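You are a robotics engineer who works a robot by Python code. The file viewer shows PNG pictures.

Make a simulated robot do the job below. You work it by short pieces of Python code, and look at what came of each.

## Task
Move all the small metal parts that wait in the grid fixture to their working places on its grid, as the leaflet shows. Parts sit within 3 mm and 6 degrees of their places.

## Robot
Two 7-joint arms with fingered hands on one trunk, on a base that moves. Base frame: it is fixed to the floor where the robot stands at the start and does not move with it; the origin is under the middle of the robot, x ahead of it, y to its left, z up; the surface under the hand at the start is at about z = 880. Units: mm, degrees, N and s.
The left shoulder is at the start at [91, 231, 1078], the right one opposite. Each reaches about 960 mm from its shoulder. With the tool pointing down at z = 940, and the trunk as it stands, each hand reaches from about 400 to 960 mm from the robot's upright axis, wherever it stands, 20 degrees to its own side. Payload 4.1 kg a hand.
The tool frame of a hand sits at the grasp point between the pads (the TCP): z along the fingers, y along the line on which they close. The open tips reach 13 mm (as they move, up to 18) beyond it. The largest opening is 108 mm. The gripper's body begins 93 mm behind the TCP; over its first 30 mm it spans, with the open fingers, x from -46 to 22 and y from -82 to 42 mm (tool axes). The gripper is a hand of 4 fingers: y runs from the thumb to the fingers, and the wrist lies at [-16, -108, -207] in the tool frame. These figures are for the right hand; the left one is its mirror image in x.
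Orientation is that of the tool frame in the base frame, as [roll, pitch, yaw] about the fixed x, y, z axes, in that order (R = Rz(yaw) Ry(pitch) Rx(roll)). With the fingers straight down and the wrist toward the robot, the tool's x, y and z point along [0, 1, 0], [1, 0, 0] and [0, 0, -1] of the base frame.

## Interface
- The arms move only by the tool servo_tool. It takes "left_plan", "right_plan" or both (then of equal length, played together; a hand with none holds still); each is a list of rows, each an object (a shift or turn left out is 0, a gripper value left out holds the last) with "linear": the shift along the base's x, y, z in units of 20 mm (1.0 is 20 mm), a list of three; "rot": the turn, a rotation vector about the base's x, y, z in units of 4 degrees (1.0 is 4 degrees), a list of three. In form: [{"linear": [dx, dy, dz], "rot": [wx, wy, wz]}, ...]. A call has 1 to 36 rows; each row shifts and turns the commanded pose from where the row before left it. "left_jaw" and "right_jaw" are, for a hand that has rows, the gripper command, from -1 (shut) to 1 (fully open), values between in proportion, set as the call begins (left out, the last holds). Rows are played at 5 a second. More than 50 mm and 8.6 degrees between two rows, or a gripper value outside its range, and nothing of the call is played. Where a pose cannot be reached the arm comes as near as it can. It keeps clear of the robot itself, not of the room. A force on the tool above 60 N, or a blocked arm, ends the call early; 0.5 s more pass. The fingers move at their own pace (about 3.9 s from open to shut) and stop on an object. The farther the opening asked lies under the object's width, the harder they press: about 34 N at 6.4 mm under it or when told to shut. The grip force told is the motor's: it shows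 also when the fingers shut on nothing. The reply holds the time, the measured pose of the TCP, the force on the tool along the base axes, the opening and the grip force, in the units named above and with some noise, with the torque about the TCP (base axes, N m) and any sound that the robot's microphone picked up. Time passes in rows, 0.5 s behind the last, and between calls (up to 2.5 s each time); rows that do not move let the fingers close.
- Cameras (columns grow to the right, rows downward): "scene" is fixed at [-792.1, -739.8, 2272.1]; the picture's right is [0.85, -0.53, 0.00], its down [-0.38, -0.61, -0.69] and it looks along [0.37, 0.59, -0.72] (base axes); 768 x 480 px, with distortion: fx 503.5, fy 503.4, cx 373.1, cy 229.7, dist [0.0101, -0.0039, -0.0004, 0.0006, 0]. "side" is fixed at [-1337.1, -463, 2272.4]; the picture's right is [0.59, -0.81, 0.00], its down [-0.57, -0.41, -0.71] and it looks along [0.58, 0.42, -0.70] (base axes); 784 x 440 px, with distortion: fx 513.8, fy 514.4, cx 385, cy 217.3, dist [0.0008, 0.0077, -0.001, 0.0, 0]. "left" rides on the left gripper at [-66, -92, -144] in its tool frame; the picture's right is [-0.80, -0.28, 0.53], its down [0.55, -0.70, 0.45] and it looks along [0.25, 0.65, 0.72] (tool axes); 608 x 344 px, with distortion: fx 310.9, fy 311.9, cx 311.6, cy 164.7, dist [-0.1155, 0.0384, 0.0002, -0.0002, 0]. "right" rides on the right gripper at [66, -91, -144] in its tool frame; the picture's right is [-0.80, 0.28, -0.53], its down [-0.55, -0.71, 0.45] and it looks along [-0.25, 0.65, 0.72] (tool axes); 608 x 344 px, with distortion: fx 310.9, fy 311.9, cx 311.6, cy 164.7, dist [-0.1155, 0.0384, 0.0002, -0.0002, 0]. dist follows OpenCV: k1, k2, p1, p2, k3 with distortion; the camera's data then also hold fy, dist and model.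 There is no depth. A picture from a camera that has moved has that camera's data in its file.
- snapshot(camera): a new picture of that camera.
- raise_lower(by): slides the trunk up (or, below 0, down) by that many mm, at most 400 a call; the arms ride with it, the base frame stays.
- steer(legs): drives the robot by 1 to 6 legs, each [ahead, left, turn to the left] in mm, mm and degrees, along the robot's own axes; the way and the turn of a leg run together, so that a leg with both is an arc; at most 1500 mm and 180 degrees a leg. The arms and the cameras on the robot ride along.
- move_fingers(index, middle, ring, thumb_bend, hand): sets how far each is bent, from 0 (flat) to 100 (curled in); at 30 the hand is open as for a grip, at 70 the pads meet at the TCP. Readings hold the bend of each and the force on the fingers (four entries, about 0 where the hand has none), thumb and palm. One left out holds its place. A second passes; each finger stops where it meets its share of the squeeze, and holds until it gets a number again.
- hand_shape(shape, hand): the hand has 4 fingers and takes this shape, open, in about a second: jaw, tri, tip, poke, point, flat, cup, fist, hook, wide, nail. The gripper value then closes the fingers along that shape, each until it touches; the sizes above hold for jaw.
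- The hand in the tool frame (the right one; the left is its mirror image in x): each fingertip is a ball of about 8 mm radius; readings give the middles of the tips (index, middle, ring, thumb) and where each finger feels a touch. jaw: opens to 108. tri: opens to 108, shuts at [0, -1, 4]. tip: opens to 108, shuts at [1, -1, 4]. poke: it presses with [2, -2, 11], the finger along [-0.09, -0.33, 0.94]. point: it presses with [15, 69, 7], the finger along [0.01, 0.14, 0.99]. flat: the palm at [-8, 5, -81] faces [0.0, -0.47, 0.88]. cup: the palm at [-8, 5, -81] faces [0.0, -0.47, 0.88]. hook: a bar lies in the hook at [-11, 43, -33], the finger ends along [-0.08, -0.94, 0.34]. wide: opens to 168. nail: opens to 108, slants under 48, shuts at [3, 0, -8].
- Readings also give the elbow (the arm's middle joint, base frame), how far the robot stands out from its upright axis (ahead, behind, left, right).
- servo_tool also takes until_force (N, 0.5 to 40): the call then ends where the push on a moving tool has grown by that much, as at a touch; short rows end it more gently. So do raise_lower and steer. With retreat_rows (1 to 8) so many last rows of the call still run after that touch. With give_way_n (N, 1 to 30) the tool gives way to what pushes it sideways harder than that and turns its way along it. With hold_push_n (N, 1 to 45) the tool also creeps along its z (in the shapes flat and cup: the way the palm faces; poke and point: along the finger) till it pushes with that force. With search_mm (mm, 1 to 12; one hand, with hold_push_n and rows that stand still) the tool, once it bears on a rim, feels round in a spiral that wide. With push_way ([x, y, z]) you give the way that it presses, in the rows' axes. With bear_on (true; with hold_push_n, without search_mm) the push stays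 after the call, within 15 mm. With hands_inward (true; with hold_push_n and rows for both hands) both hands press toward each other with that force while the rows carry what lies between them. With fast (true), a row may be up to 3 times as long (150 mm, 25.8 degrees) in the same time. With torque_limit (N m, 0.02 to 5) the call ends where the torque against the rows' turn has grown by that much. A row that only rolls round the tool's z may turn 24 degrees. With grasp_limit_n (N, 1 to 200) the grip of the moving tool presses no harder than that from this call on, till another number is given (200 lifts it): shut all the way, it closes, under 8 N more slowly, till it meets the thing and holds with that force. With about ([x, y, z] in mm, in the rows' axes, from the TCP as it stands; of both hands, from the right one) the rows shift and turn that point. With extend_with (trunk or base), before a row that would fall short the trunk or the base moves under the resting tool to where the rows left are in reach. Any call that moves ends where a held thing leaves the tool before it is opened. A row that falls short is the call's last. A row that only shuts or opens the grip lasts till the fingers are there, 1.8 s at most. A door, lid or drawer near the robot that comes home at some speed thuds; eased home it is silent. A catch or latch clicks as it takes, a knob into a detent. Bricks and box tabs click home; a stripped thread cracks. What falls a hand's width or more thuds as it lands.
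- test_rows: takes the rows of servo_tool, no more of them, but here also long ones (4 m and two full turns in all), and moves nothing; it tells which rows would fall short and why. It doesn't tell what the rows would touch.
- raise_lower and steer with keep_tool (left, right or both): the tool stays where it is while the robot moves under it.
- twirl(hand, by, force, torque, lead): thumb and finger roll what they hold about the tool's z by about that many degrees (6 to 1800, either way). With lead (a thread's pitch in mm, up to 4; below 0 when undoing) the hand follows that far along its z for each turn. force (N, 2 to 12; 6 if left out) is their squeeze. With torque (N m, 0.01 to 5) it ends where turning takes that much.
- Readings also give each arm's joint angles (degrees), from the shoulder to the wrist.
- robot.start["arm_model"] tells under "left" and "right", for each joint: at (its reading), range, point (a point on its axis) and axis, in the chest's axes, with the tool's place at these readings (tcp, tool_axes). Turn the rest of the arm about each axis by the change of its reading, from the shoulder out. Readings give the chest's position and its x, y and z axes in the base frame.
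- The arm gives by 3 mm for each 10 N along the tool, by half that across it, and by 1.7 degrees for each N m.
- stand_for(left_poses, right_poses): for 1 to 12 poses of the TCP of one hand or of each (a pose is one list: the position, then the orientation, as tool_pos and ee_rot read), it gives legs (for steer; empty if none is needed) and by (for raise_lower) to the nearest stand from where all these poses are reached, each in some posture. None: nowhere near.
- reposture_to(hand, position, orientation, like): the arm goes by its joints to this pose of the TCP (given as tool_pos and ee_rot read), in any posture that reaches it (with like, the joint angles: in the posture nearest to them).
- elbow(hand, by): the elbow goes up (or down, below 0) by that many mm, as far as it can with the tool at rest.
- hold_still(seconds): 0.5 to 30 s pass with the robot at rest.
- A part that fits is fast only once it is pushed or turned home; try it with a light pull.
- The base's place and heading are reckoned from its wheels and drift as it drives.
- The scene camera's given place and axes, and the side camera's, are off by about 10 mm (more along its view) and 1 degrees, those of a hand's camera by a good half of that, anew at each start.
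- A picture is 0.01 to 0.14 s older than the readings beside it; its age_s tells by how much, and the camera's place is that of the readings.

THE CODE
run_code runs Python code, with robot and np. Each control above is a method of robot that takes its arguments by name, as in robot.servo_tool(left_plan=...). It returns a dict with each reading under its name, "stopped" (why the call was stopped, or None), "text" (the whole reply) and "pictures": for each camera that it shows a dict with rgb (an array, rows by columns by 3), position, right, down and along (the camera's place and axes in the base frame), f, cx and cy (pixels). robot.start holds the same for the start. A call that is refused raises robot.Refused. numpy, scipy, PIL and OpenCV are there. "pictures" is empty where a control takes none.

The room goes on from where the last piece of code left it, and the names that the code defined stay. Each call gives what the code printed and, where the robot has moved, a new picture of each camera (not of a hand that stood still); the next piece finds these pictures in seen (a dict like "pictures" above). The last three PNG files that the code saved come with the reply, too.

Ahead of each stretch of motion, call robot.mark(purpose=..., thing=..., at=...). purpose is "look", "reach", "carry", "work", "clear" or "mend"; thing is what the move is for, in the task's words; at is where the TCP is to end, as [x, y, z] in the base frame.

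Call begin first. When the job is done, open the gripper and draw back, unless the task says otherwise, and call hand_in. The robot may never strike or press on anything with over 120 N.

Request:
begin()

```text
The code runs in /workdir/runs/start0.
t: 0.0
left_tool_pos: [674.7, -10.0, 1128.4]
left_ee_rot: [-179.9, -0.1, 90.1]
left_force: [0.0, -0.2, -1.1]
left_ft_torque: [0.0, -0.02, -0.02]
left_opening: 107.5
left_gripper_force: 0.1
left_shape: jaw
left_bend: [30.0, 30.0, 30.0, 30.0]
left_finger forces: [0.0, 0.1, 0.0, 0.1, 0.0, 0.0]
left_fingertips: [[-8.4, 61.8, 4.1], [9.8, 61.5, 4.1], [27.9, 62.2, -0.6], [6.8, -61.7, 1.8]]
left_joint angles: [102.5, 36.8, -59.3, 94.4, 71.7, -99.0, 75.7]
left_elbow: [448.0, 303.0, 1203.3]
right_tool_pos: [481.0, -463.3, 1188.2]
right_ee_rot: [-179.9, -0.1, 90.0]
right_force: [-0.1, -0.2, 0.5]
right_ft_torque: [0.0, -0.03, -0.02]
right_opening: 107.9
right_gripper_force: 0.1
right_shape: jaw
right_bend: [30.0, 30.0, 30.0, 30.0]
right_finger forces: [0.0, 0.0, 0.0, 0.0, 0.0, 0.0]
right_fingertips: [[9.3, 61.2, 4.0], [-10.3, 61.8, 4.6], [-28.3, 61.8, -0.2], [-7.2, -60.3, 1.9]]
right_joint angles: [24.8, 116.9, 12.0, 112.2, 110.8, -79.4, 32.8]
right_elbow: [76.9, -573.1, 1240.6]
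trunk travel left (down, up): [-559.0, 381.0]
robot x, y, heading: [2.2, -3.9, -0.1]
stands out: [756.0, 289.0, 368.0, 661.0]
chest position: [3.8, -3.5, 1052.3]
chest axes: [[1.0, 0.0, -0.0035], [0.0, 1.0, 0.0018], [0.0035, -0.0018, 1.0]]
at 0 s; pictures: scene, right, left, side
```

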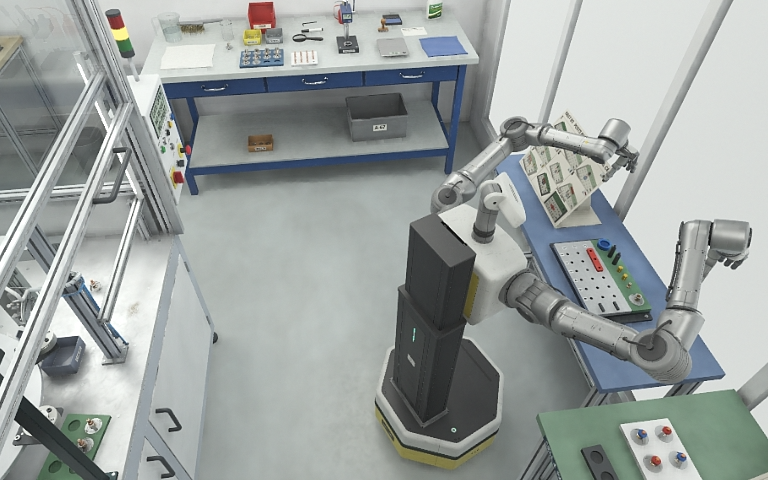

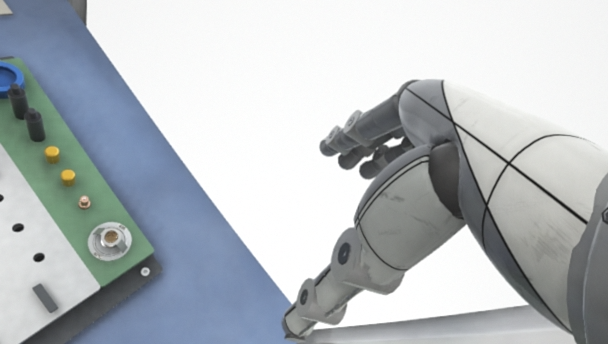

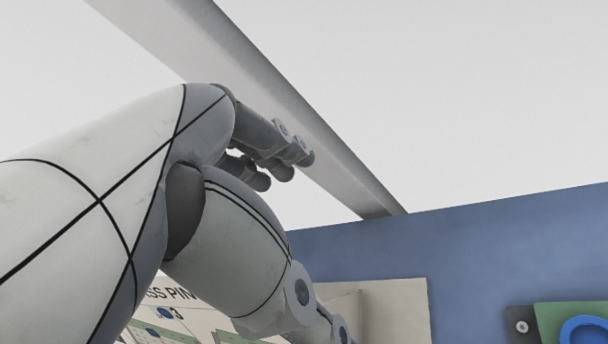

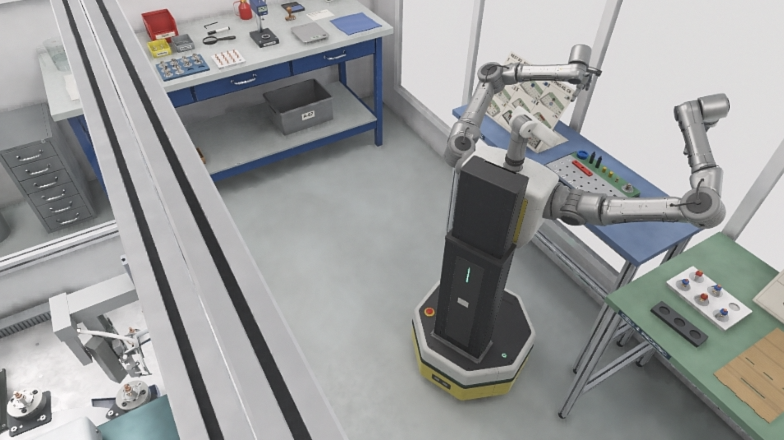

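```python
from PIL import Image
import cv2
def crop(p, box, s, name):
    im = Image.fromarray(p['rgb'] if isinstance(p,dict) else p).crop(box)
    im = im.resize((im.width*s, im.height*s), Image.LANCZOS); im.save(name)
P=robot.start['pictures']
print(robot.start.keys())
for k in P: print(k,{a:b for a,b in P[k].items() if a!='rgb'})
crop(P['scene'],(500,100,660,330),6,'a.png')
crop(P['side'],(470,40,670,220),6,'b.png')
crop(P['right'],(0,40,200,344),4,'c.png')
print(robot.start['arm_model'])
```

```text
dict_keys(['stopped', 'text', 't', 'left_tool_pos', 'left_ee_rot', 'left_force', 'left_ft_torque', 'left_opening', 'left_gripper_force', 'left_shape', 'left_bend', 'left_finger forces', 'left_fingertips', 'left_joint angles', 'left_elbow', 'right_tool_pos', 'right_ee_rot', 'right_force', 'right_ft_torque', 'right_opening', 'right_gripper_force', 'right_shape', 'right_bend', 'right_finger forces', 'right_fingertips', 'right_joint angles', 'right_elbow', 'trunk travel left (down, up)', 'robot x, y, heading', 'stands out', 'chest position', 'chest axes', 'pictures', 'arm_model'])
scene {'position': array([-792.1, -739.8, 2272.1]), 'right': array([ 0.8465, -0.5324,  0.    ]), 'down': array([-0.3837, -0.6101, -0.6932]), 'along': array([ 0.3691,  0.5868, -0.7207]), 'f': 503.5, 'cx': 373.1, 'cy': 229.7, 'fy': 503.4, 'dist': array([ 0.0101, -0.0039, -0.0004,  0.0006,  0.    ]), 'model': 'radial', 'age_s': 0.073}
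right {'position': array([ 388.7, -397.3, 1331.4]), 'right': array([ 0.2852, -0.7981,  0.5308]), 'down': array([-0.7052, -0.5498, -0.4477]), 'along': array([ 0.6491, -0.2467, -0.7196]), 'f': 310.9, 'cx': 311.6, 'cy': 164.7, 'fy': 311.9, 'dist': array([-0.1155,  0.0384,  0.0002, -0.0002,  0.    ]), 'model': 'radial', 'age_s': 0.079}
left {'position': array([ 582.6,  -76.8, 1273.6]), 'right': array([-0.2822, -0.7981, -0.5324]), 'down': array([-0.7069,  0.5481, -0.4471]), 'along': array([ 0.6486,  0.2502, -0.7189]), 'f': 310.9, 'cx': 311.6, 'cy': 164.7, 'fy': 311.9, 'dist': array([-0.1155,  0.0384,  0.0002, -0.0002,  0.    ]), 'model': 'radial', 'age_s': 0.089}
side {'position': array([-1337.1,  -463. ,  2272.4]), 'right': array([ 0.5867, -0.8098,  0.    ]), 'down': array([-0.5679, -0.4115, -0.7128]), 'along': array([ 0.5772,  0.4182, -0.7013]), 'f': 513.8, 'cx': 385.0, 'cy': 217.3, 'fy': 514.4, 'dist': array([ 0.0008,  0.0077, -0.001 ,  0.    ,  0.    ]), 'model': 'radial', 'age_s': 0.091}
{'left': {'at': [102.45, 36.85, -59.32, 94.4, 71.7, -98.99, 75.68], 'range': [[-66.0, 170.0], [-23.0, 147.0], [-147.0, 147.0], [2.0, 144.0], [-164.0, 164.0], [-115.0, 115.0], [-172.0, 172.0]], 'point': [[66.3, 167.5, 0.2], [87.5, 233.3, 25.5], [193.0, 263.4, 59.5], [444.6, 304.0, 148.3], [484.5, 209.0, 187.4], [557.2, 10.6, 287.3], [590.6, 10.5, 243.6]], 'axis': [[0.001, -0.9559, -0.2938], [-0.2189, -0.2869, 0.9326], [-0.9185, -0.2619, -0.2962], [0.3563, -0.2235, -0.9073], [-0.1004, 0.9562, -0.275], [-0.7702, -0.2497, -0.587], [-0.6065, 0.0016, 0.7951]], 'slides': [False, False, False, False, False, False, False], 'tcp': [666.7, -6.1, 81.1], 'tool_axes': [[-0.001, 1.0, -0.0027], [1.0, 0.001, 0.0058], [0.0058, -0.0027, -1.0]]}, 'right': {'at': [24.8, 116.93, 12.02, 112.22, 110.76, -79.45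, 32.8], 'range': [[-66.0, 170.0], [-23.0, 147.0], [-147.0, 147.0], [2.0, 144.0], [-164.0, 164.0], [-115.0, 115.0], [-172.0, 172.0]], 'point': [[66.3, -163.8, 0.8], [75.5, -236.8, 2.9], [67.1, -339.6, 53.4], [72.9, -573.0, 188.8], [161.5, -540.2, 245.7], [362.0, -475.1, 346.8], [395.3, -475.2, 303.0]], 'axis': [[-0.001, -0.9548, 0.2972], [-0.9064, -0.1246, -0.4036], [-0.0725, -0.8954, 0.4393], [-0.5957, 0.3921, 0.701], [0.768, 0.5338, 0.354], [0.4312, -0.8396, 0.3305], [0.6062, -0.0017, -0.7953]], 'slides': [False, False, False, False, False, False, False], 'tcp': [471.3, -459.4, 140.4], 'tool_axes': [[-0.0004, 1.0, -0.0024], [1.0, 0.0005, 0.0055], [0.0055, -0.0024, -1.0]]}}
at 0 s; pictures: a.png, b.png, c.png
```

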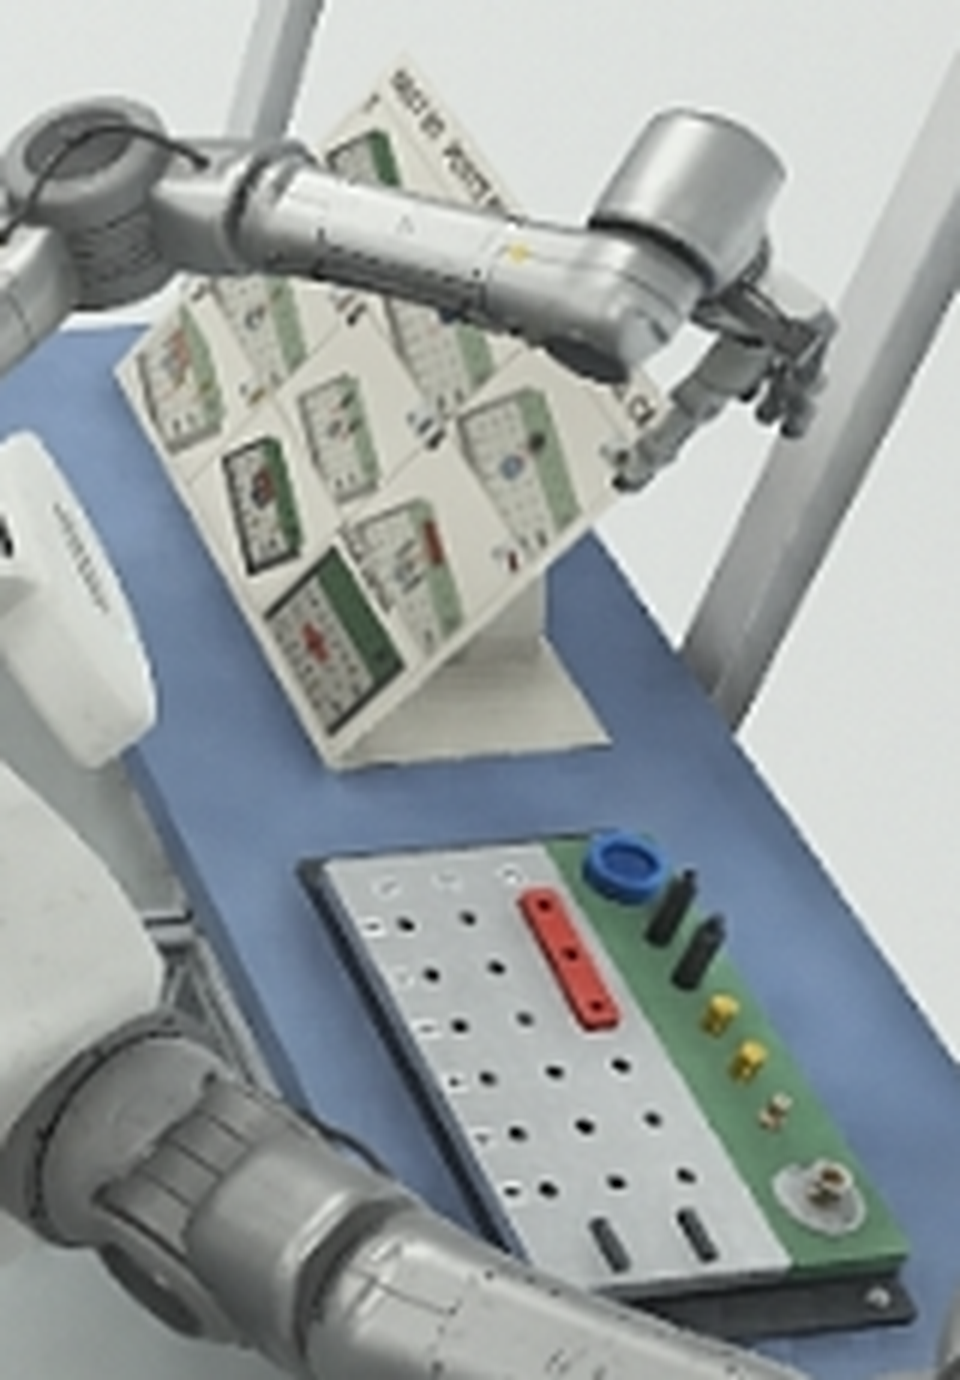

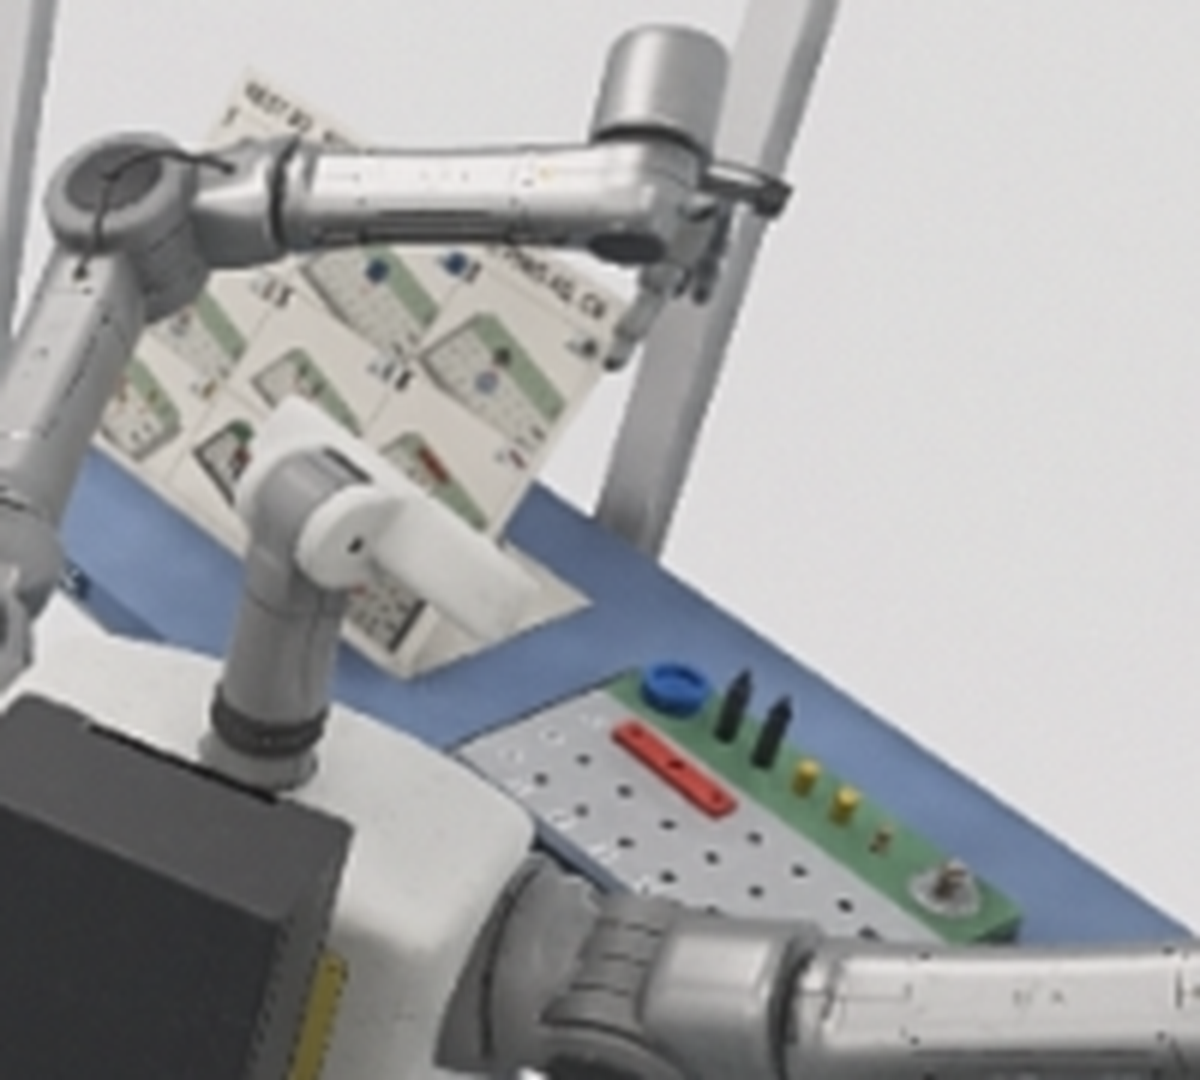

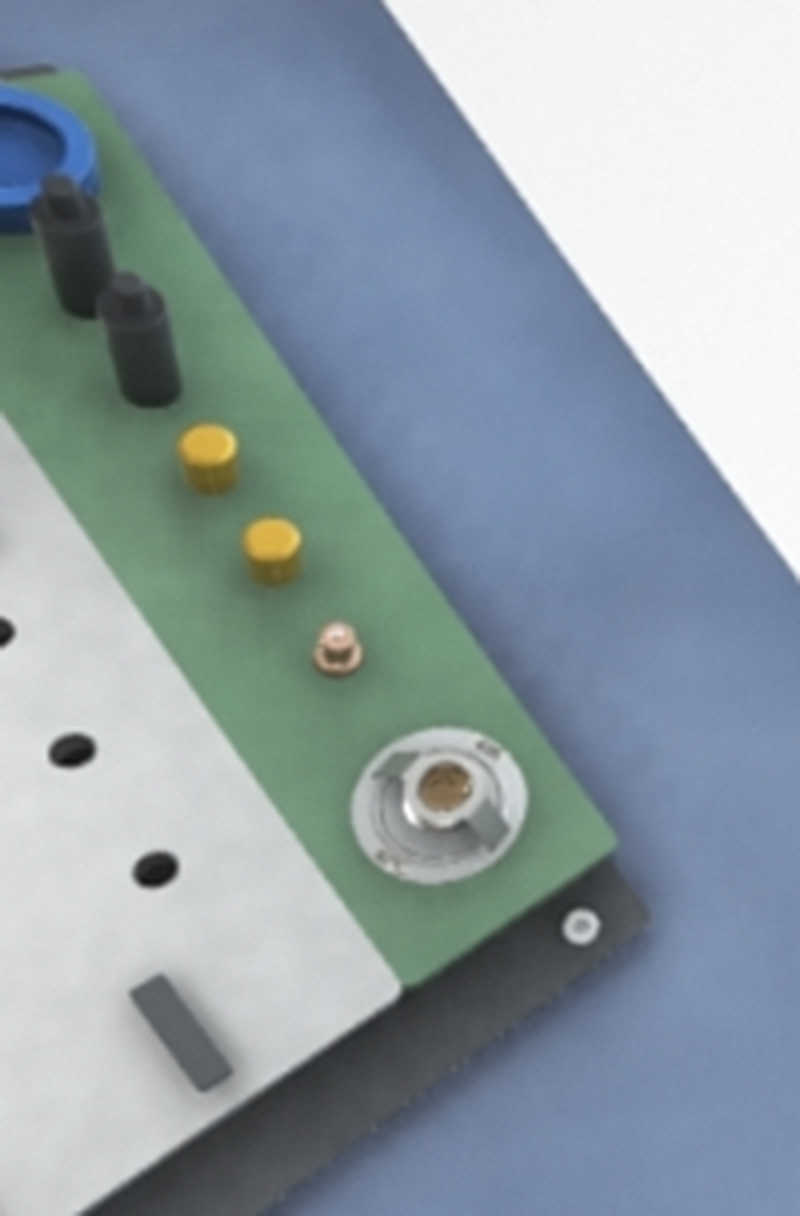

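```python
from scipy.spatial.transform import Rotation as Rot
np.set_printoptions(precision=2,suppress=True,linewidth=160)
def KK(p): return np.array([[p['f'],0,p['cx']],[0,p['fy'],p['cy']],[0,0,1.]])
def RR(p): return np.array([p['right'],p['down'],p['along']])
def ray(p,u,v):
    x=cv2.undistortPointsIter(np.array([[[u,v]]],float),KK(p),np.array(p['dist'],float),None,None,(3,100,1e-9))[0,0]
    d=RR(p).T@np.array([x[0],x[1],1]); return np.array(p['position'],float), d/np.linalg.norm(d)
def onz(p,u,v,z):
    o,d=ray(p,u,v); return o+d*(z-o[2])/d[2]
def proj(p,X):
    X=np.atleast_2d(np.array(X,float)); Y=(X-p['position'])@RR(p).T
    return cv2.projectPoints(Y,np.zeros(3),np.zeros(3),KK(p),np.array(p['dist'],float))[0][:,0]
def tri(obs):
    A=np.zeros((3,3));b=np.zeros(3);rs=[]
    for p,u,v in obs:
        o,d=ray(p,u,v);M=np.eye(3)-np.outer(d,d);A+=M;b+=M@o;rs.append((o,M))
    X=np.linalg.solve(A,b); return X,[round(float(np.linalg.norm(M@(X-o))),1) for o,M in rs]
S=P['scene'];D=P['side']
a=lambda x,y:(S,500+(x+.5)/6-.5,100+(y+.5)/6-.5)
b=lambda x,y:(D,470+(x+.5)/6-.5,40+(y+.5)/6-.5)
c=lambda x,y:(P['right'],(x+.5)/4-.5,40+(y+.5)/4-.5)
print('leaf TL',tri([a(405,55),b(247,70)]))
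print('leaf TR',tri([a(672,410),b(628,305)]))
print('leaf BR',tri([a(333,768),b(405,678)]))
print('leaf BL',onz(*a(113,370),880), onz(*a(333,768),880))
print('yellow1',tri([a(722,1005),b(807,768),c(208,443)]))
print('yellow2',tri([a(752,1052),b(846,795),c(272,537)]))
print('pin top1',tri([a(690,875),b(747,675),c(58,185)]))
print('pin top2',tri([a(717,918),b(786,700),c(127,281)]))
print('green corner',tri([a(905,1252),b(1020,915),c(616,845)]))
print('therm',tri([a(830,1178),b(953,870),c(445,787)]))
for q in [(405,924),(468,918),(548,1189),(617,1182),(686,1175),(325,860),(548,843),(790,1268)]:
    print(q,onz(*a(*q),905))
```

```text
leaf TL (array([ 903.5 ,  405.39, 1089.9 ]), [14.3, 14.3])
leaf TR (array([ 705.49,   17.18, 1113.17]), [9.0, 9.0])
leaf BR (array([558.57,  60.36, 850.56]), [12.8, 12.8])
leaf BL [685.5  407.04 880.  ] [519.01  30.63 880.  ]
yellow1 (array([ 537.62, -230.82,  921.  ]), [16.0, 9.6, 6.5])
yellow2 (array([ 524.24, -262.75,  920.25]), [16.1, 10.4, 6.0])
pin top1 (array([ 562.15, -169.29,  961.21]), [16.2, 8.6, 7.8])
pin top2 (array([ 549.49, -200.44,  960.46]), [15.7, 8.6, 7.1])
green corner (array([ 505.27, -394.24,  891.96]), [13.2, 10.8, 3.5])
therm (array([ 488.24, -345.81,  919.04]), [14.6, 10.7, 4.9])
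(405, 924) [434.93 -99.07 905.  ]
(468, 918) [ 470.46 -115.77  905.  ]
(548, 1189) [ 353.92 -278.51  905.  ]
(617, 1182) [ 390.01 -295.53  905.  ]
(686, 1175) [ 426.23 -312.6   905.  ]
(325, 860) [433.03 -36.53 905.  ]
(548, 843) [559.08 -99.13 905.  ]
(790, 1268) [ 423.23 -384.08  905.  ]
at 0 s; pictures: none, as the robot has not moved
```

```python
def Rm(e): return Rot.from_euler('xyz',e,degrees=True).as_matrix()
def tips(r,h): return np.array(r[h+'_tool_pos'])+np.array(r[h+'_fingertips'])@Rm(r[h+'_ee_rot']).T
st=robot.start
def show(p,box,s,name,pts=None,col=(255,0,0)):
    im=np.array(Image.fromarray(p['rgb']).crop(box).resize(((box[2]-box[0])*s,(box[3]-box[1])*s),Image.BICUBIC))
    if pts is not None:
        for u,v in proj(p,pts):
            cv2.circle(im,(int((u+.5-box[0])*s),int((v+.5-box[1])*s)),3,col,-1)
    Image.fromarray(im).save(name)
T=np.vstack([tips(st,'left'),tips(st,'right')])
r=robot.snapshot(camera='scene'); print(r.keys(), r['text'])
def avg(cam,n=6):
    ps=[robot.snapshot(camera=cam)['pictures'][cam] for i in range(n)]
    p=dict(ps[0]); p['rgb']=np.round(np.mean([q['rgb'] for q in ps],0)).astype(np.uint8)
    for k in ['position','right','down','along']: p[k]=np.mean([q[k] for q in ps],0)
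    return p
show(S,(500,100,768,330),4,'a.png',T)
show(D,(470,30,760,220),4,'b.png',T)
show(P['left'],(0,0,608,344),2,'c.png',T[:4])
```

```text
dict_keys(['stopped', 'text', 'taken', 'pictures']) taken
at 0 s; pictures: a.png, b.png, c.png
```

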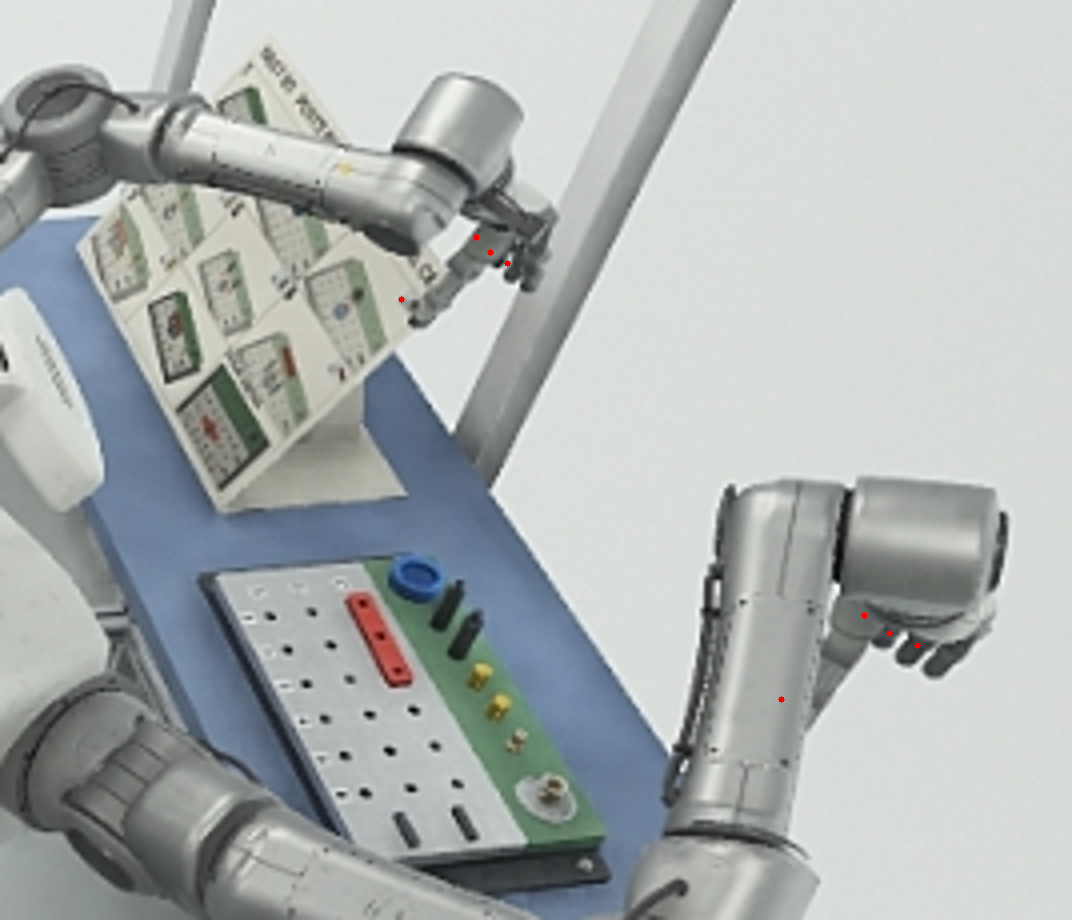

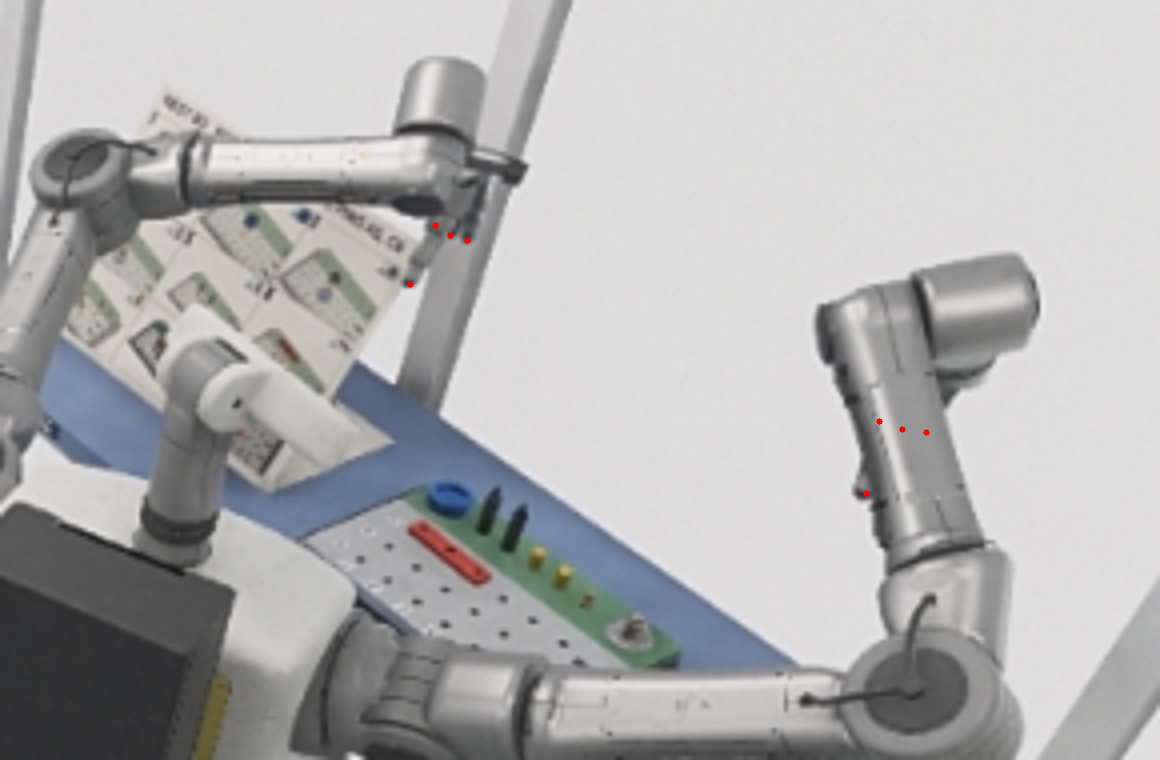

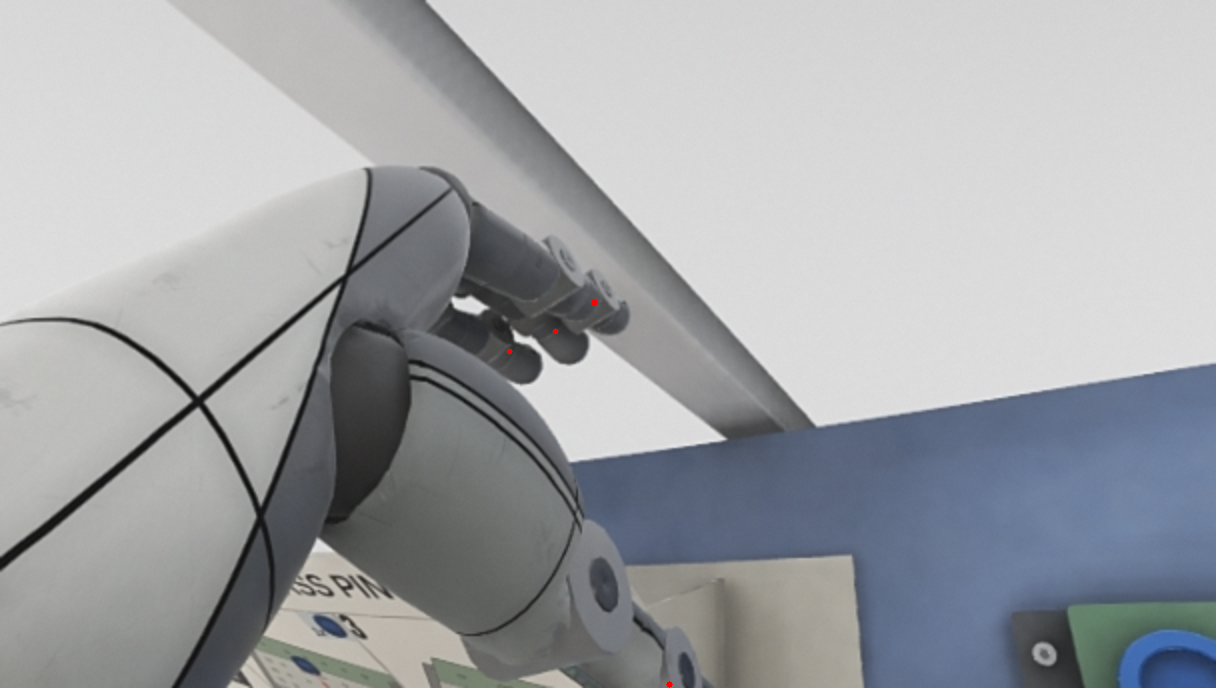

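```python
S=dict(P['scene']); S['cx']+=4.8; S['cy']+=5.2
D=dict(P['side']); D['cx']-=0.3; D['cy']-=0.7
TL=tri([a(405,55),b(247,70)]);TR=tri([a(672,410),b(628,305)]);BR=tri([a(333,768),b(405,678)])
print(TL,TR,BR,onz(*a(113,370),880), onz(*a(333,768),880),onz(*b(405,678),880))
print('foot',tri([a(610,742),b(597,603),(P['left'],426-7,277-6)]))
print('yellow1',tri([a(722,1005),b(807,768),c(208,443)]))
print('pin top1',tri([a(690,875),b(747,675),c(58,185)]))
print('green corner',tri([a(905,1252),b(1020,915),c(616,845)]))
show(P['right'],(0,0,608,344),2,'c.png',T[4:])
```

```text
(array([ 831.63,  381.19, 1136.73]), [1.2, 1.2]) (array([ 650.9 ,    8.31, 1151.73]), [2.5, 2.5]) (array([510.75,  52.49, 894.42]), [0.2, 0.2]) [693.37 445.81 880.  ] [524.22  60.61 880.  ] [530.3   58.04 880.  ]
foot (array([692.06, -20.7 , 884.9 ]), [2.2, 3.0, 1.9])
yellow1 (array([ 536.26, -224.24,  922.95]), [4.0, 2.7, 1.5])
pin top1 (array([ 562.81, -161.5 ,  960.99]), [2.6, 1.9, 2.0])
green corner (array([ 500.76, -388.58,  898.4 ]), [4.6, 2.5, 3.0])
at 0 s; pictures: c.png
```

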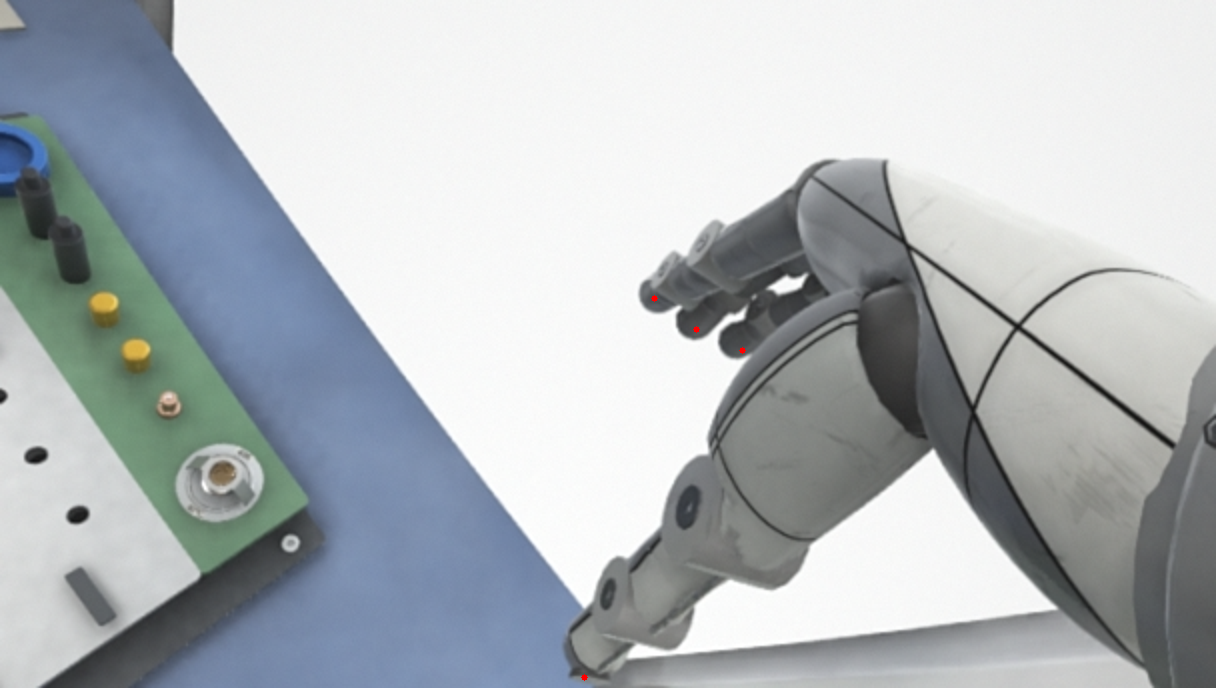

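```python
from scipy.optimize import least_squares
L0=dict(P['left']); L0['cx']+=7; L0['cy']+=6.5
print(tri([b(474,272),(L0,178,313.5)]),tri([b(455,262),(L0,165,313)]),tri([b(378,270),(L0,152.5,332.5)]))
def leaf(x):
    br=np.array([x[0],x[1],882]); yw,tl=np.radians(x[2:4])
    f=np.array([np.cos(yw),np.sin(yw),0]); l=np.array([-np.sin(yw),np.cos(yw),0]); up=f*np.sin(tl)+np.array([0,0,np.cos(tl)])
    return dict(BR=br,BL=br+l*x[4],TR=br+up*x[5],TL=br+l*x[4]+up*x[5],n=np.cross(up,l),up=up,l=l)
obs=[('TL',a(405,55)),('TL',b(247,70)),('TR',a(672,410)),('TR',b(628,305)),('BR',a(333,768)),('BR',b(405,678)),('BL',a(113,370))]
def res(x):
    m=leaf(x); return np.concatenate([proj(p,m[k])[0]-[u,v] for k,(p,u,v) in obs])
s=least_squares(res,[525,60,-25,30,420,297]); print(s.x,s.fun); LF=leaf(s.x); print(LF)
print(proj(L0,LF['TR']))
```

```text
(array([ 684.43,  126.72, 1118.14]), [0.2, 0.2]) (array([ 691.89,  144.24, 1116.97]), [0.1, 0.1]) (array([ 699.31,  201.47, 1088.67]), [0.9, 0.9])
[525.99  63.17 -23.54  28.   403.58 300.6 ] [-1.09 -1.03 -0.14 -0.39  0.8   1.45  0.35 -0.01 -0.01 -0.95 -1.39 -0.29  1.05  1.58]
{'BR': array([525.99,  63.17, 882.  ]), 'BL': array([687.15, 433.18, 882.  ]), 'TR': array([ 655.36,    6.83, 1147.42]), 'TL': array([ 816.52,  376.83, 1147.42]), 'n': array([-0.81,  0.35,  0.47]), 'up': array([ 0.43, -0.19,  0.88]), 'l': array([0.4 , 0.92, 0.  ])}
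[[279.76 269.71]]
at 0 s; pictures: none, as the robot has not moved
```

```python
CAM={'left':dict(t=np.array([-66,-92,-144.])), 'right':dict(t=np.array([66,-91,-144.]))}
for h in CAM:
    R=Rm(st[h+'_ee_rot']); CAM[h]['R']=RR(P[h])@R; CAM[h]['t']=R.T@(P[h]['position']-np.array(st[h+'_tool_pos'])); print(CAM[h])
def camat(h,pos,R):
    p={k:v for k,v in P[h].items() if k!='rgb'}; M=CAM[h]['R']@R.T
    p['position']=np.array(pos)+R@CAM[h]['t']; p['right'],p['down'],p['along']=M; return p
mask=np.ones((344,608),np.uint8)
cv2.fillPoly(mask,[(np.array([(0,320),(370,165),(450,170),(480,205),(560,238),(630,310),(590,360),(540,385),(580,470),(635,590),(715,688),(0,688)])/2).astype(np.int32)],0)
mask[0]=mask[-1]=0;mask[:,0]=mask[:,-1]=0
big=np.pad(mask,600)
sd=cv2.distanceTransform(big,cv2.DIST_L2,5)-cv2.distanceTransform(1-big,cv2.DIST_L2,5)
from scipy.ndimage import map_coordinates
from scipy.optimize import minimize
R0=Rm([180,0,90])
G=np.array([LF['BR']+LF['l']*i+LF['up']*j for i in np.linspace(0,404,7) for j in np.linspace(0,295,5)])
def ev(x):
    R=Rot.from_rotvec(x[3:],degrees=True).as_matrix()@R0; p=camat('left',x[:3],R);p['cx']+=7;p['cy']+=6.5
    uv=proj(p,G); m=map_coordinates(sd,[uv[:,1]+600,uv[:,0]+600],order=1,mode='nearest')
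    J=np.stack([proj(p,G+LF['l'])-uv,proj(p,G+LF['up'])-uv],-1); sv=np.linalg.svd(J)[1][:,1]
    cl=min((x[:3]+R@np.array(t)-LF['BR'])@LF['n'] for t in st['left_fingertips'])
    return m,sv,cl,R
def cost(x):
    m,sv,cl,R=ev(x); return -sv.min()-sv.mean()+np.sum(np.maximum(0,2-m)**2)*1e-3+max(0,60-cl)**2*1e-3+np.sum(x[3:]**2)*4e-5
for x0 in ([520,380,1080,0,-20,0],[520,380,1080,30,-30,0],[520,380,1080,-30,-30,0]):
    s=minimize(cost,x0,method='Powell'); m,sv,cl,R=ev(s.x); print(s.x,s.fun,m.min(),sv.min(),sv.mean(),cl, s.x[:3]+R@[16,-108,-207])
```

```text
{'t': array([ -66.39,  -92.47, -145.15]), 'R': array([[-0.8 , -0.28,  0.53],
       [ 0.55, -0.71,  0.45],
       [ 0.25,  0.65,  0.72]])}
{'t': array([  66.25,  -92.55, -142.92]), 'R': array([[-0.8 ,  0.28, -0.53],
       [-0.55, -0.7 ,  0.45],
       [-0.25,  0.65,  0.72]])}
[ 390.06  464.22 1197.16    0.52 -153.46   -8.33] -8.567493183992124e+56 -987.2323 1.046061821011289 8.567493183992124e+56 345.12965401296407 [395.45 504.35 966.66]
[ 798.54  381.19 1031.93   22.57  -22.42   -0.65] -3.916680052906351e+16 -987.2323 0.5609539187189079 3.916680052907537e+16 -82.57209550989255 [ 620.23  328.27 1173.96]
[ 497.47  420.18 1133.07  -24.31  -15.91   -6.69] -1.2587577878122598 1.0000011 0.5845602326781589 0.7126585388544048 223.14976314806913 [ 347.06  527.69 1276.56]
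at 0 s; pictures: none, as the robot has not moved
```

```python
from scipy.optimize import differential_evolution
def cost(x):
    m,sv,cl,R=ev(x); sv=np.minimum(sv,1.3); return -sv.min()-sv.mean()+np.sum(np.maximum(0,-2-m)**2)*3e-4+max(0,60-cl)**2*1e-3+np.sum(x[3:]**2)*4e-5
s=differential_evolution(cost,[(400,650),(200,550),(1000,1200),(-50,50),(-60,10),(-60,60)],maxiter=80,popsize=12,seed=1,tol=1e-4)
m,sv,cl,R=ev(s.x); print(s.x,s.fun,m.min(),sv.min(),sv.mean(),cl, s.x[:3]+R@[16,-108,-207]); print(m.reshape(7,5),sv.reshape(7,5))
xv=s.x
```

```text
[ 529.96  444.35 1030.39  -35.75  -15.58   -9.86] -1.4733877202378134 -6.9978275 0.7568386892612547 0.7936862623031764 155.77488802903326 [ 390.06  588.89 1149.98]
[[ -2.7   -3.58  -3.54  -2.76  -5.01]
 [ 50.64  49.87  50.42  52.2   -2.41]
 [102.99 102.57 103.47  58.96  -1.37]
 [101.49 140.63 120.55  59.85   0.31]
 [ 91.87  85.75  85.29  61.3    2.29]
 [ 42.02  37.34  38.1   63.45   4.85]
 [ -7.     0.7   -3.14  48.05   8.38]] [[0.77 0.78 0.8  0.81 0.82]
 [0.76 0.77 0.78 0.79 0.8 ]
 [0.77 0.79 0.8  0.79 0.78]
 [0.79 0.81 0.82 0.81 0.78]
 [0.8  0.82 0.83 0.81 0.79]
 [0.79 0.82 0.82 0.81 0.78]
 [0.77 0.8  0.8  0.78 0.76]]
at 0 s; pictures: none, as the robot has not moved
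```

```python
from scipy.spatial.transform import Slerp
from scipy.ndimage import gaussian_filter1d
last=dict(st); LOG=[]
def upd(r):
    last.update({k:v for k,v in r.items() if k!='pictures'}); LOG.append(r); return r
def pose(h): return np.array(last[h+'_tool_pos'],float),Rm(last[h+'_ee_rot'])
def path(h,wps,v=35,w=6.5,blend=25,start=None,nmin=2):
    p,R=start if start is not None else pose(h)
    ps=[p]+[np.array(q[0],float) for q in wps]; Rs=[R]
    for q in wps: Rs.append(Rs[-1] if q[1] is None else q[1])
    d=[max(np.linalg.norm(ps[i+1]-ps[i])/v,np.degrees(Rot.from_matrix(Rs[i+1]@Rs[i].T).magnitude())/w,1e-3) for i in range(len(wps))]
    s=np.r_[0,np.cumsum(d)]; N=600; t=np.linspace(0,s[-1],N)
    X=np.stack([np.interp(t,s,[q[k] for q in ps]) for k in range(3)],1)
    Q=(Slerp(s,Rot.from_matrix(np.array(Rs)))(t)*Rot.from_matrix(R).inv()).as_rotvec()
    Y=np.hstack([X,Q])
    if len(wps)>1 and blend>0:
        sg=min(blend/v/s[-1]*N/2,N/6); E=np.vstack([2*Y[0]-Y[:0:-1],Y,2*Y[-1]-Y[-2::-1]]); Y=gaussian_filter1d(E,sg,axis=0)[N-1:2*N-1]
    n=max(nmin,int(np.ceil(s[-1]+1.4))); vel=np.minimum(1,np.minimum(np.arange(n)+1,n-np.arange(n))/2.3); u=np.r_[0,np.cumsum(vel)]/vel.sum()*s[-1]
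    Z=np.stack([np.interp(u,t,Y[:,k]) for k in range(6)],1); rows=[]
    for i in range(n):
        dr=(Rot.from_rotvec(Z[i+1,3:])*Rot.from_rotvec(Z[i,3:]).inv()).as_rotvec(degrees=True)
        rows.append({'linear':((Z[i+1,:3]-Z[i,:3])/20).tolist(),'rot':(dr/4).tolist()})
    return rows
def rep(r,h):
    print('t',r.get('t'),'stopped',r['stopped'])
    print({k[len(h)+1:]:v for k,v in r.items() if k.startswith(h+'_')})
    for ln in r['text'].split('\n'):
        if not ln.startswith(('left_','right_','t:','stands','chest axes','trunk')): print('  ',ln)
def go(h,rows,**kw):
    if 'jaw' in kw: kw[h+'_jaw']=kw.pop('jaw')
    r=upd(robot.servo_tool(**{h+'_plan':rows},**kw)); rep(r,h); return r
rv=lambda *x: Rot.from_rotvec(x,degrees=True).as_matrix()
Rv=rv(*xv[3:])@R0
R1=rv(-25,-12,-8)@R0
wp1=[([670,-15,1205],R0),([545,60,1205],rv(-6,-3,-2)@R0),([515,290,1060],R1)]
rows1=path('left',wp1,blend=40); rows2=path('left',[(xv[:3],Rv)],start=(np.array(wp1[-1][0],float),R1))
print(len(rows1),len(rows2)); print(robot.test_rows(left_plan=rows1+rows2)['text'])
m,sv,cl,R=ev(np.r_[wp1[-1][0],-25,-12,-8]); print(m.reshape(7,5),sv.reshape(7,5),cl)
p,R=pose('left')
for r_ in rows1+rows2:
    p=p+np.array(r_['linear'])*20; R=rv(*(np.array(r_['rot'])*4))@R
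    ds=[]
    for t in st['left_fingertips']+[[16,-108,-207]]:
        q=p+R@np.array(t)-LF['BR']; ds.append(np.linalg.norm(q-LF['l']*np.clip(q@LF['l'],0,404)-LF['up']*np.clip(q@LF['up'],0,300)))
    print(p,np.array(ds))
```

```text
16 6
every row is in reach
left fingertips at the last pose, as now bent (base frame): [[585.0, 431.0, 1052.0], [590.0, 446.0, 1041.0], [594.0, 463.0, 1035.0], [473.0, 455.0, 1008.0]]
[[ 72.07  73.93  77.67  44.07 -32.79]
 [ 86.04 137.28 126.04  54.46 -19.96]
 [ 80.29 101.77  88.77  65.14  -7.21]
 [ 46.08  58.07  25.31  63.53   7.15]
 [ -5.27   9.26 -23.56  24.36  20.93]
 [-52.2  -40.14 -55.04 -15.09  34.68]
 [-95.06 -86.09 -76.04 -17.84  42.49]] [[0.82 0.89 0.94 0.99 1.01]
 [0.81 0.88 0.94 0.98 0.99]
 [0.8  0.87 0.93 0.95 0.96]
 [0.77 0.84 0.9  0.92 0.91]
 [0.72 0.79 0.83 0.85 0.85]
 [0.67 0.72 0.76 0.78 0.78]
 [0.61 0.65 0.68 0.7  0.71]] 125.84469761500013
[ 673.79  -10.96 1143.1 ] [ 84.64  77.11  70.17  39.42 222.04]
[ 671.65  -12.63 1172.1 ] [ 85.61  78.31  73.5   52.47 249.62]
[ 662.99  -10.05 1197.7 ] [ 87.7   81.4   79.02  73.32 276.38]
[ 639.45    3.36 1204.69] [ 72.33  67.35  67.34  94.93 292.19]
[ 610.57   20.66 1205.  ] [ 57.74  55.51  58.9  121.08 307.79]
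[ 581.54   38.17 1204.94] [ 60.12  61.53  67.48 149.26 326.94]
[ 555.64   57.06 1202.65] [ 75.19  78.72  85.36 174.6  346.09]
[ 542.94   81.7  1191.  ] [ 85.02  89.5   96.05 187.16 354.77]
[ 538.49  109.95 1173.51] [ 90.81  94.92 100.99 191.73 357.47]
[ 534.76  138.5  1155.51] [ 96.22  99.69 105.25 195.52 361.66]
[ 531.04  167.06 1137.5 ] [101.68 104.51 109.53 199.25 368.01]
[ 527.31  195.63 1119.5 ] [107.22 109.38 113.84 202.92 375.  ]
[ 523.58  224.19 1101.49] [112.82 114.3  118.19 206.55 381.52]
[ 519.86  252.75 1083.49] [118.48 119.28 122.58 210.12 387.59]
[ 516.62  277.58 1067.83] [123.45 123.65 126.42 213.18 392.48]
[ 515.  290. 1060.] [125.95 125.84 128.35 214.7  394.79]
[ 516.41  304.56 1057.21] [129.03 128.66 130.93 216.99 397.6 ]
[ 519.23  333.68 1051.62] [135.19 134.29 136.08 221.55 403.02]
[ 522.48  367.17 1045.19] [142.3  140.8  142.03 226.77 408.92]
[ 525.73  400.66 1038.77] [149.44 147.33 147.99 231.98 414.48]
[ 528.55  429.79 1033.18] [155.67 153.02 153.18 236.5  419.09]
[ 529.96  444.35 1030.39] [158.79 155.87 155.77 238.75 421.87]
at 0 s; pictures: scene, side
```

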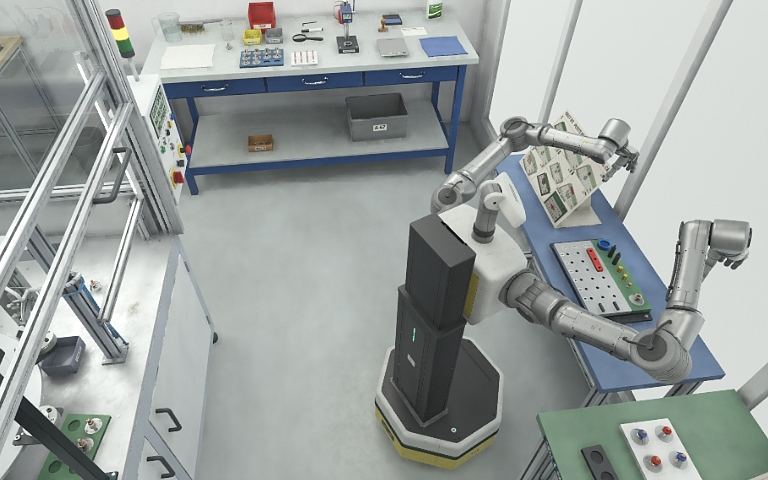

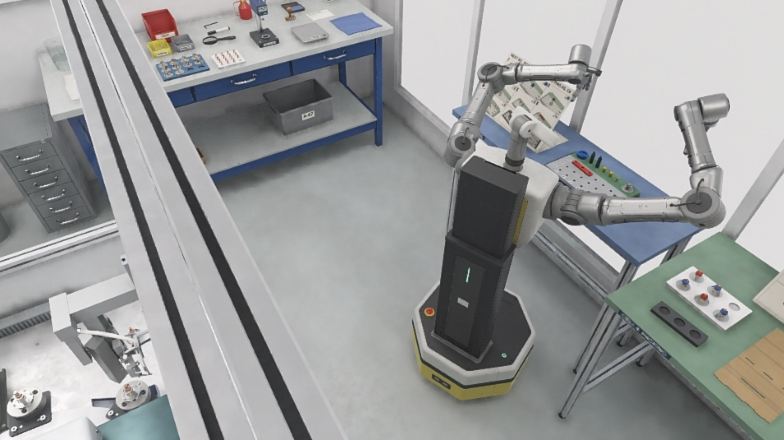

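```python
robot.mark(purpose='look',thing='leaflet',at=[515,290,1060])
r=go('left',rows1)
LA=avg('left')
def rect(p,O,ex,ey,W,H,s):
    xs,ys=np.meshgrid(np.arange(int(W*s))/s,np.arange(int(H*s))/s)
    X=O+xs.reshape(-1,1)*ex+ys.reshape(-1,1)*ey
    Y=(X-p['position'])@RR(p).T; x=Y[:,0]/Y[:,2];y=Y[:,1]/Y[:,2];r2=x*x+y*y;k1,k2,p1,p2,_=p['dist'];g=1+k1*r2+k2*r2*r2
    u=(x*g+2*p1*x*y+p2*(r2+2*x*x))*p['f']+p['cx'];v=(y*g+p1*(r2+2*y*y)+2*p2*x*y)*p['fy']+p['cy']
    return cv2.remap(p['rgb'],u.reshape(xs.shape).astype('f'),v.reshape(xs.shape).astype('f'),cv2.INTER_LANCZOS4)
Image.fromarray(rect(LA,LF['TL']+20*LF['l']+20*LF['up'],-LF['l'],-LF['up'],450,340,3)).save('a.png')
```

```text
t 4.3 stopped None
{'tool_pos': [513.5, 290.4, 1060.3], 'ee_rot': [165.4, 23.8, 78.7], 'force': [-0.6, 1.0, 0.3], 'ft_torque': [-0.01, 0.0, -0.01], 'opening': 107.5, 'gripper_force': 0.2, 'shape': 'jaw', 'bend': [30.0, 30.0, 30.0, 30.0], 'finger forces': [0.0, 0.0, 0.0, 0.0, 0.1, 0.0], 'fingertips': [[-8.4, 61.8, 4.1], [10.3, 62.0, 3.6], [27.9, 62.2, -0.6], [6.8, -61.7, 1.8]], 'joint angles': [44.1, 113.8, -29.6, 140.7, 87.1, -32.0, 65.1], 'elbow': [84.2, 591.8, 1211.6]}
   left joints allow a turn about the tool's z of: [10.0, -110.0]
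   robot x, y, heading: [2.2, -3.9, -0.1]
   chest position: [3.3, 0.1, 1052.0]
at 4 s; pictures: scene, left, side, a.png
```

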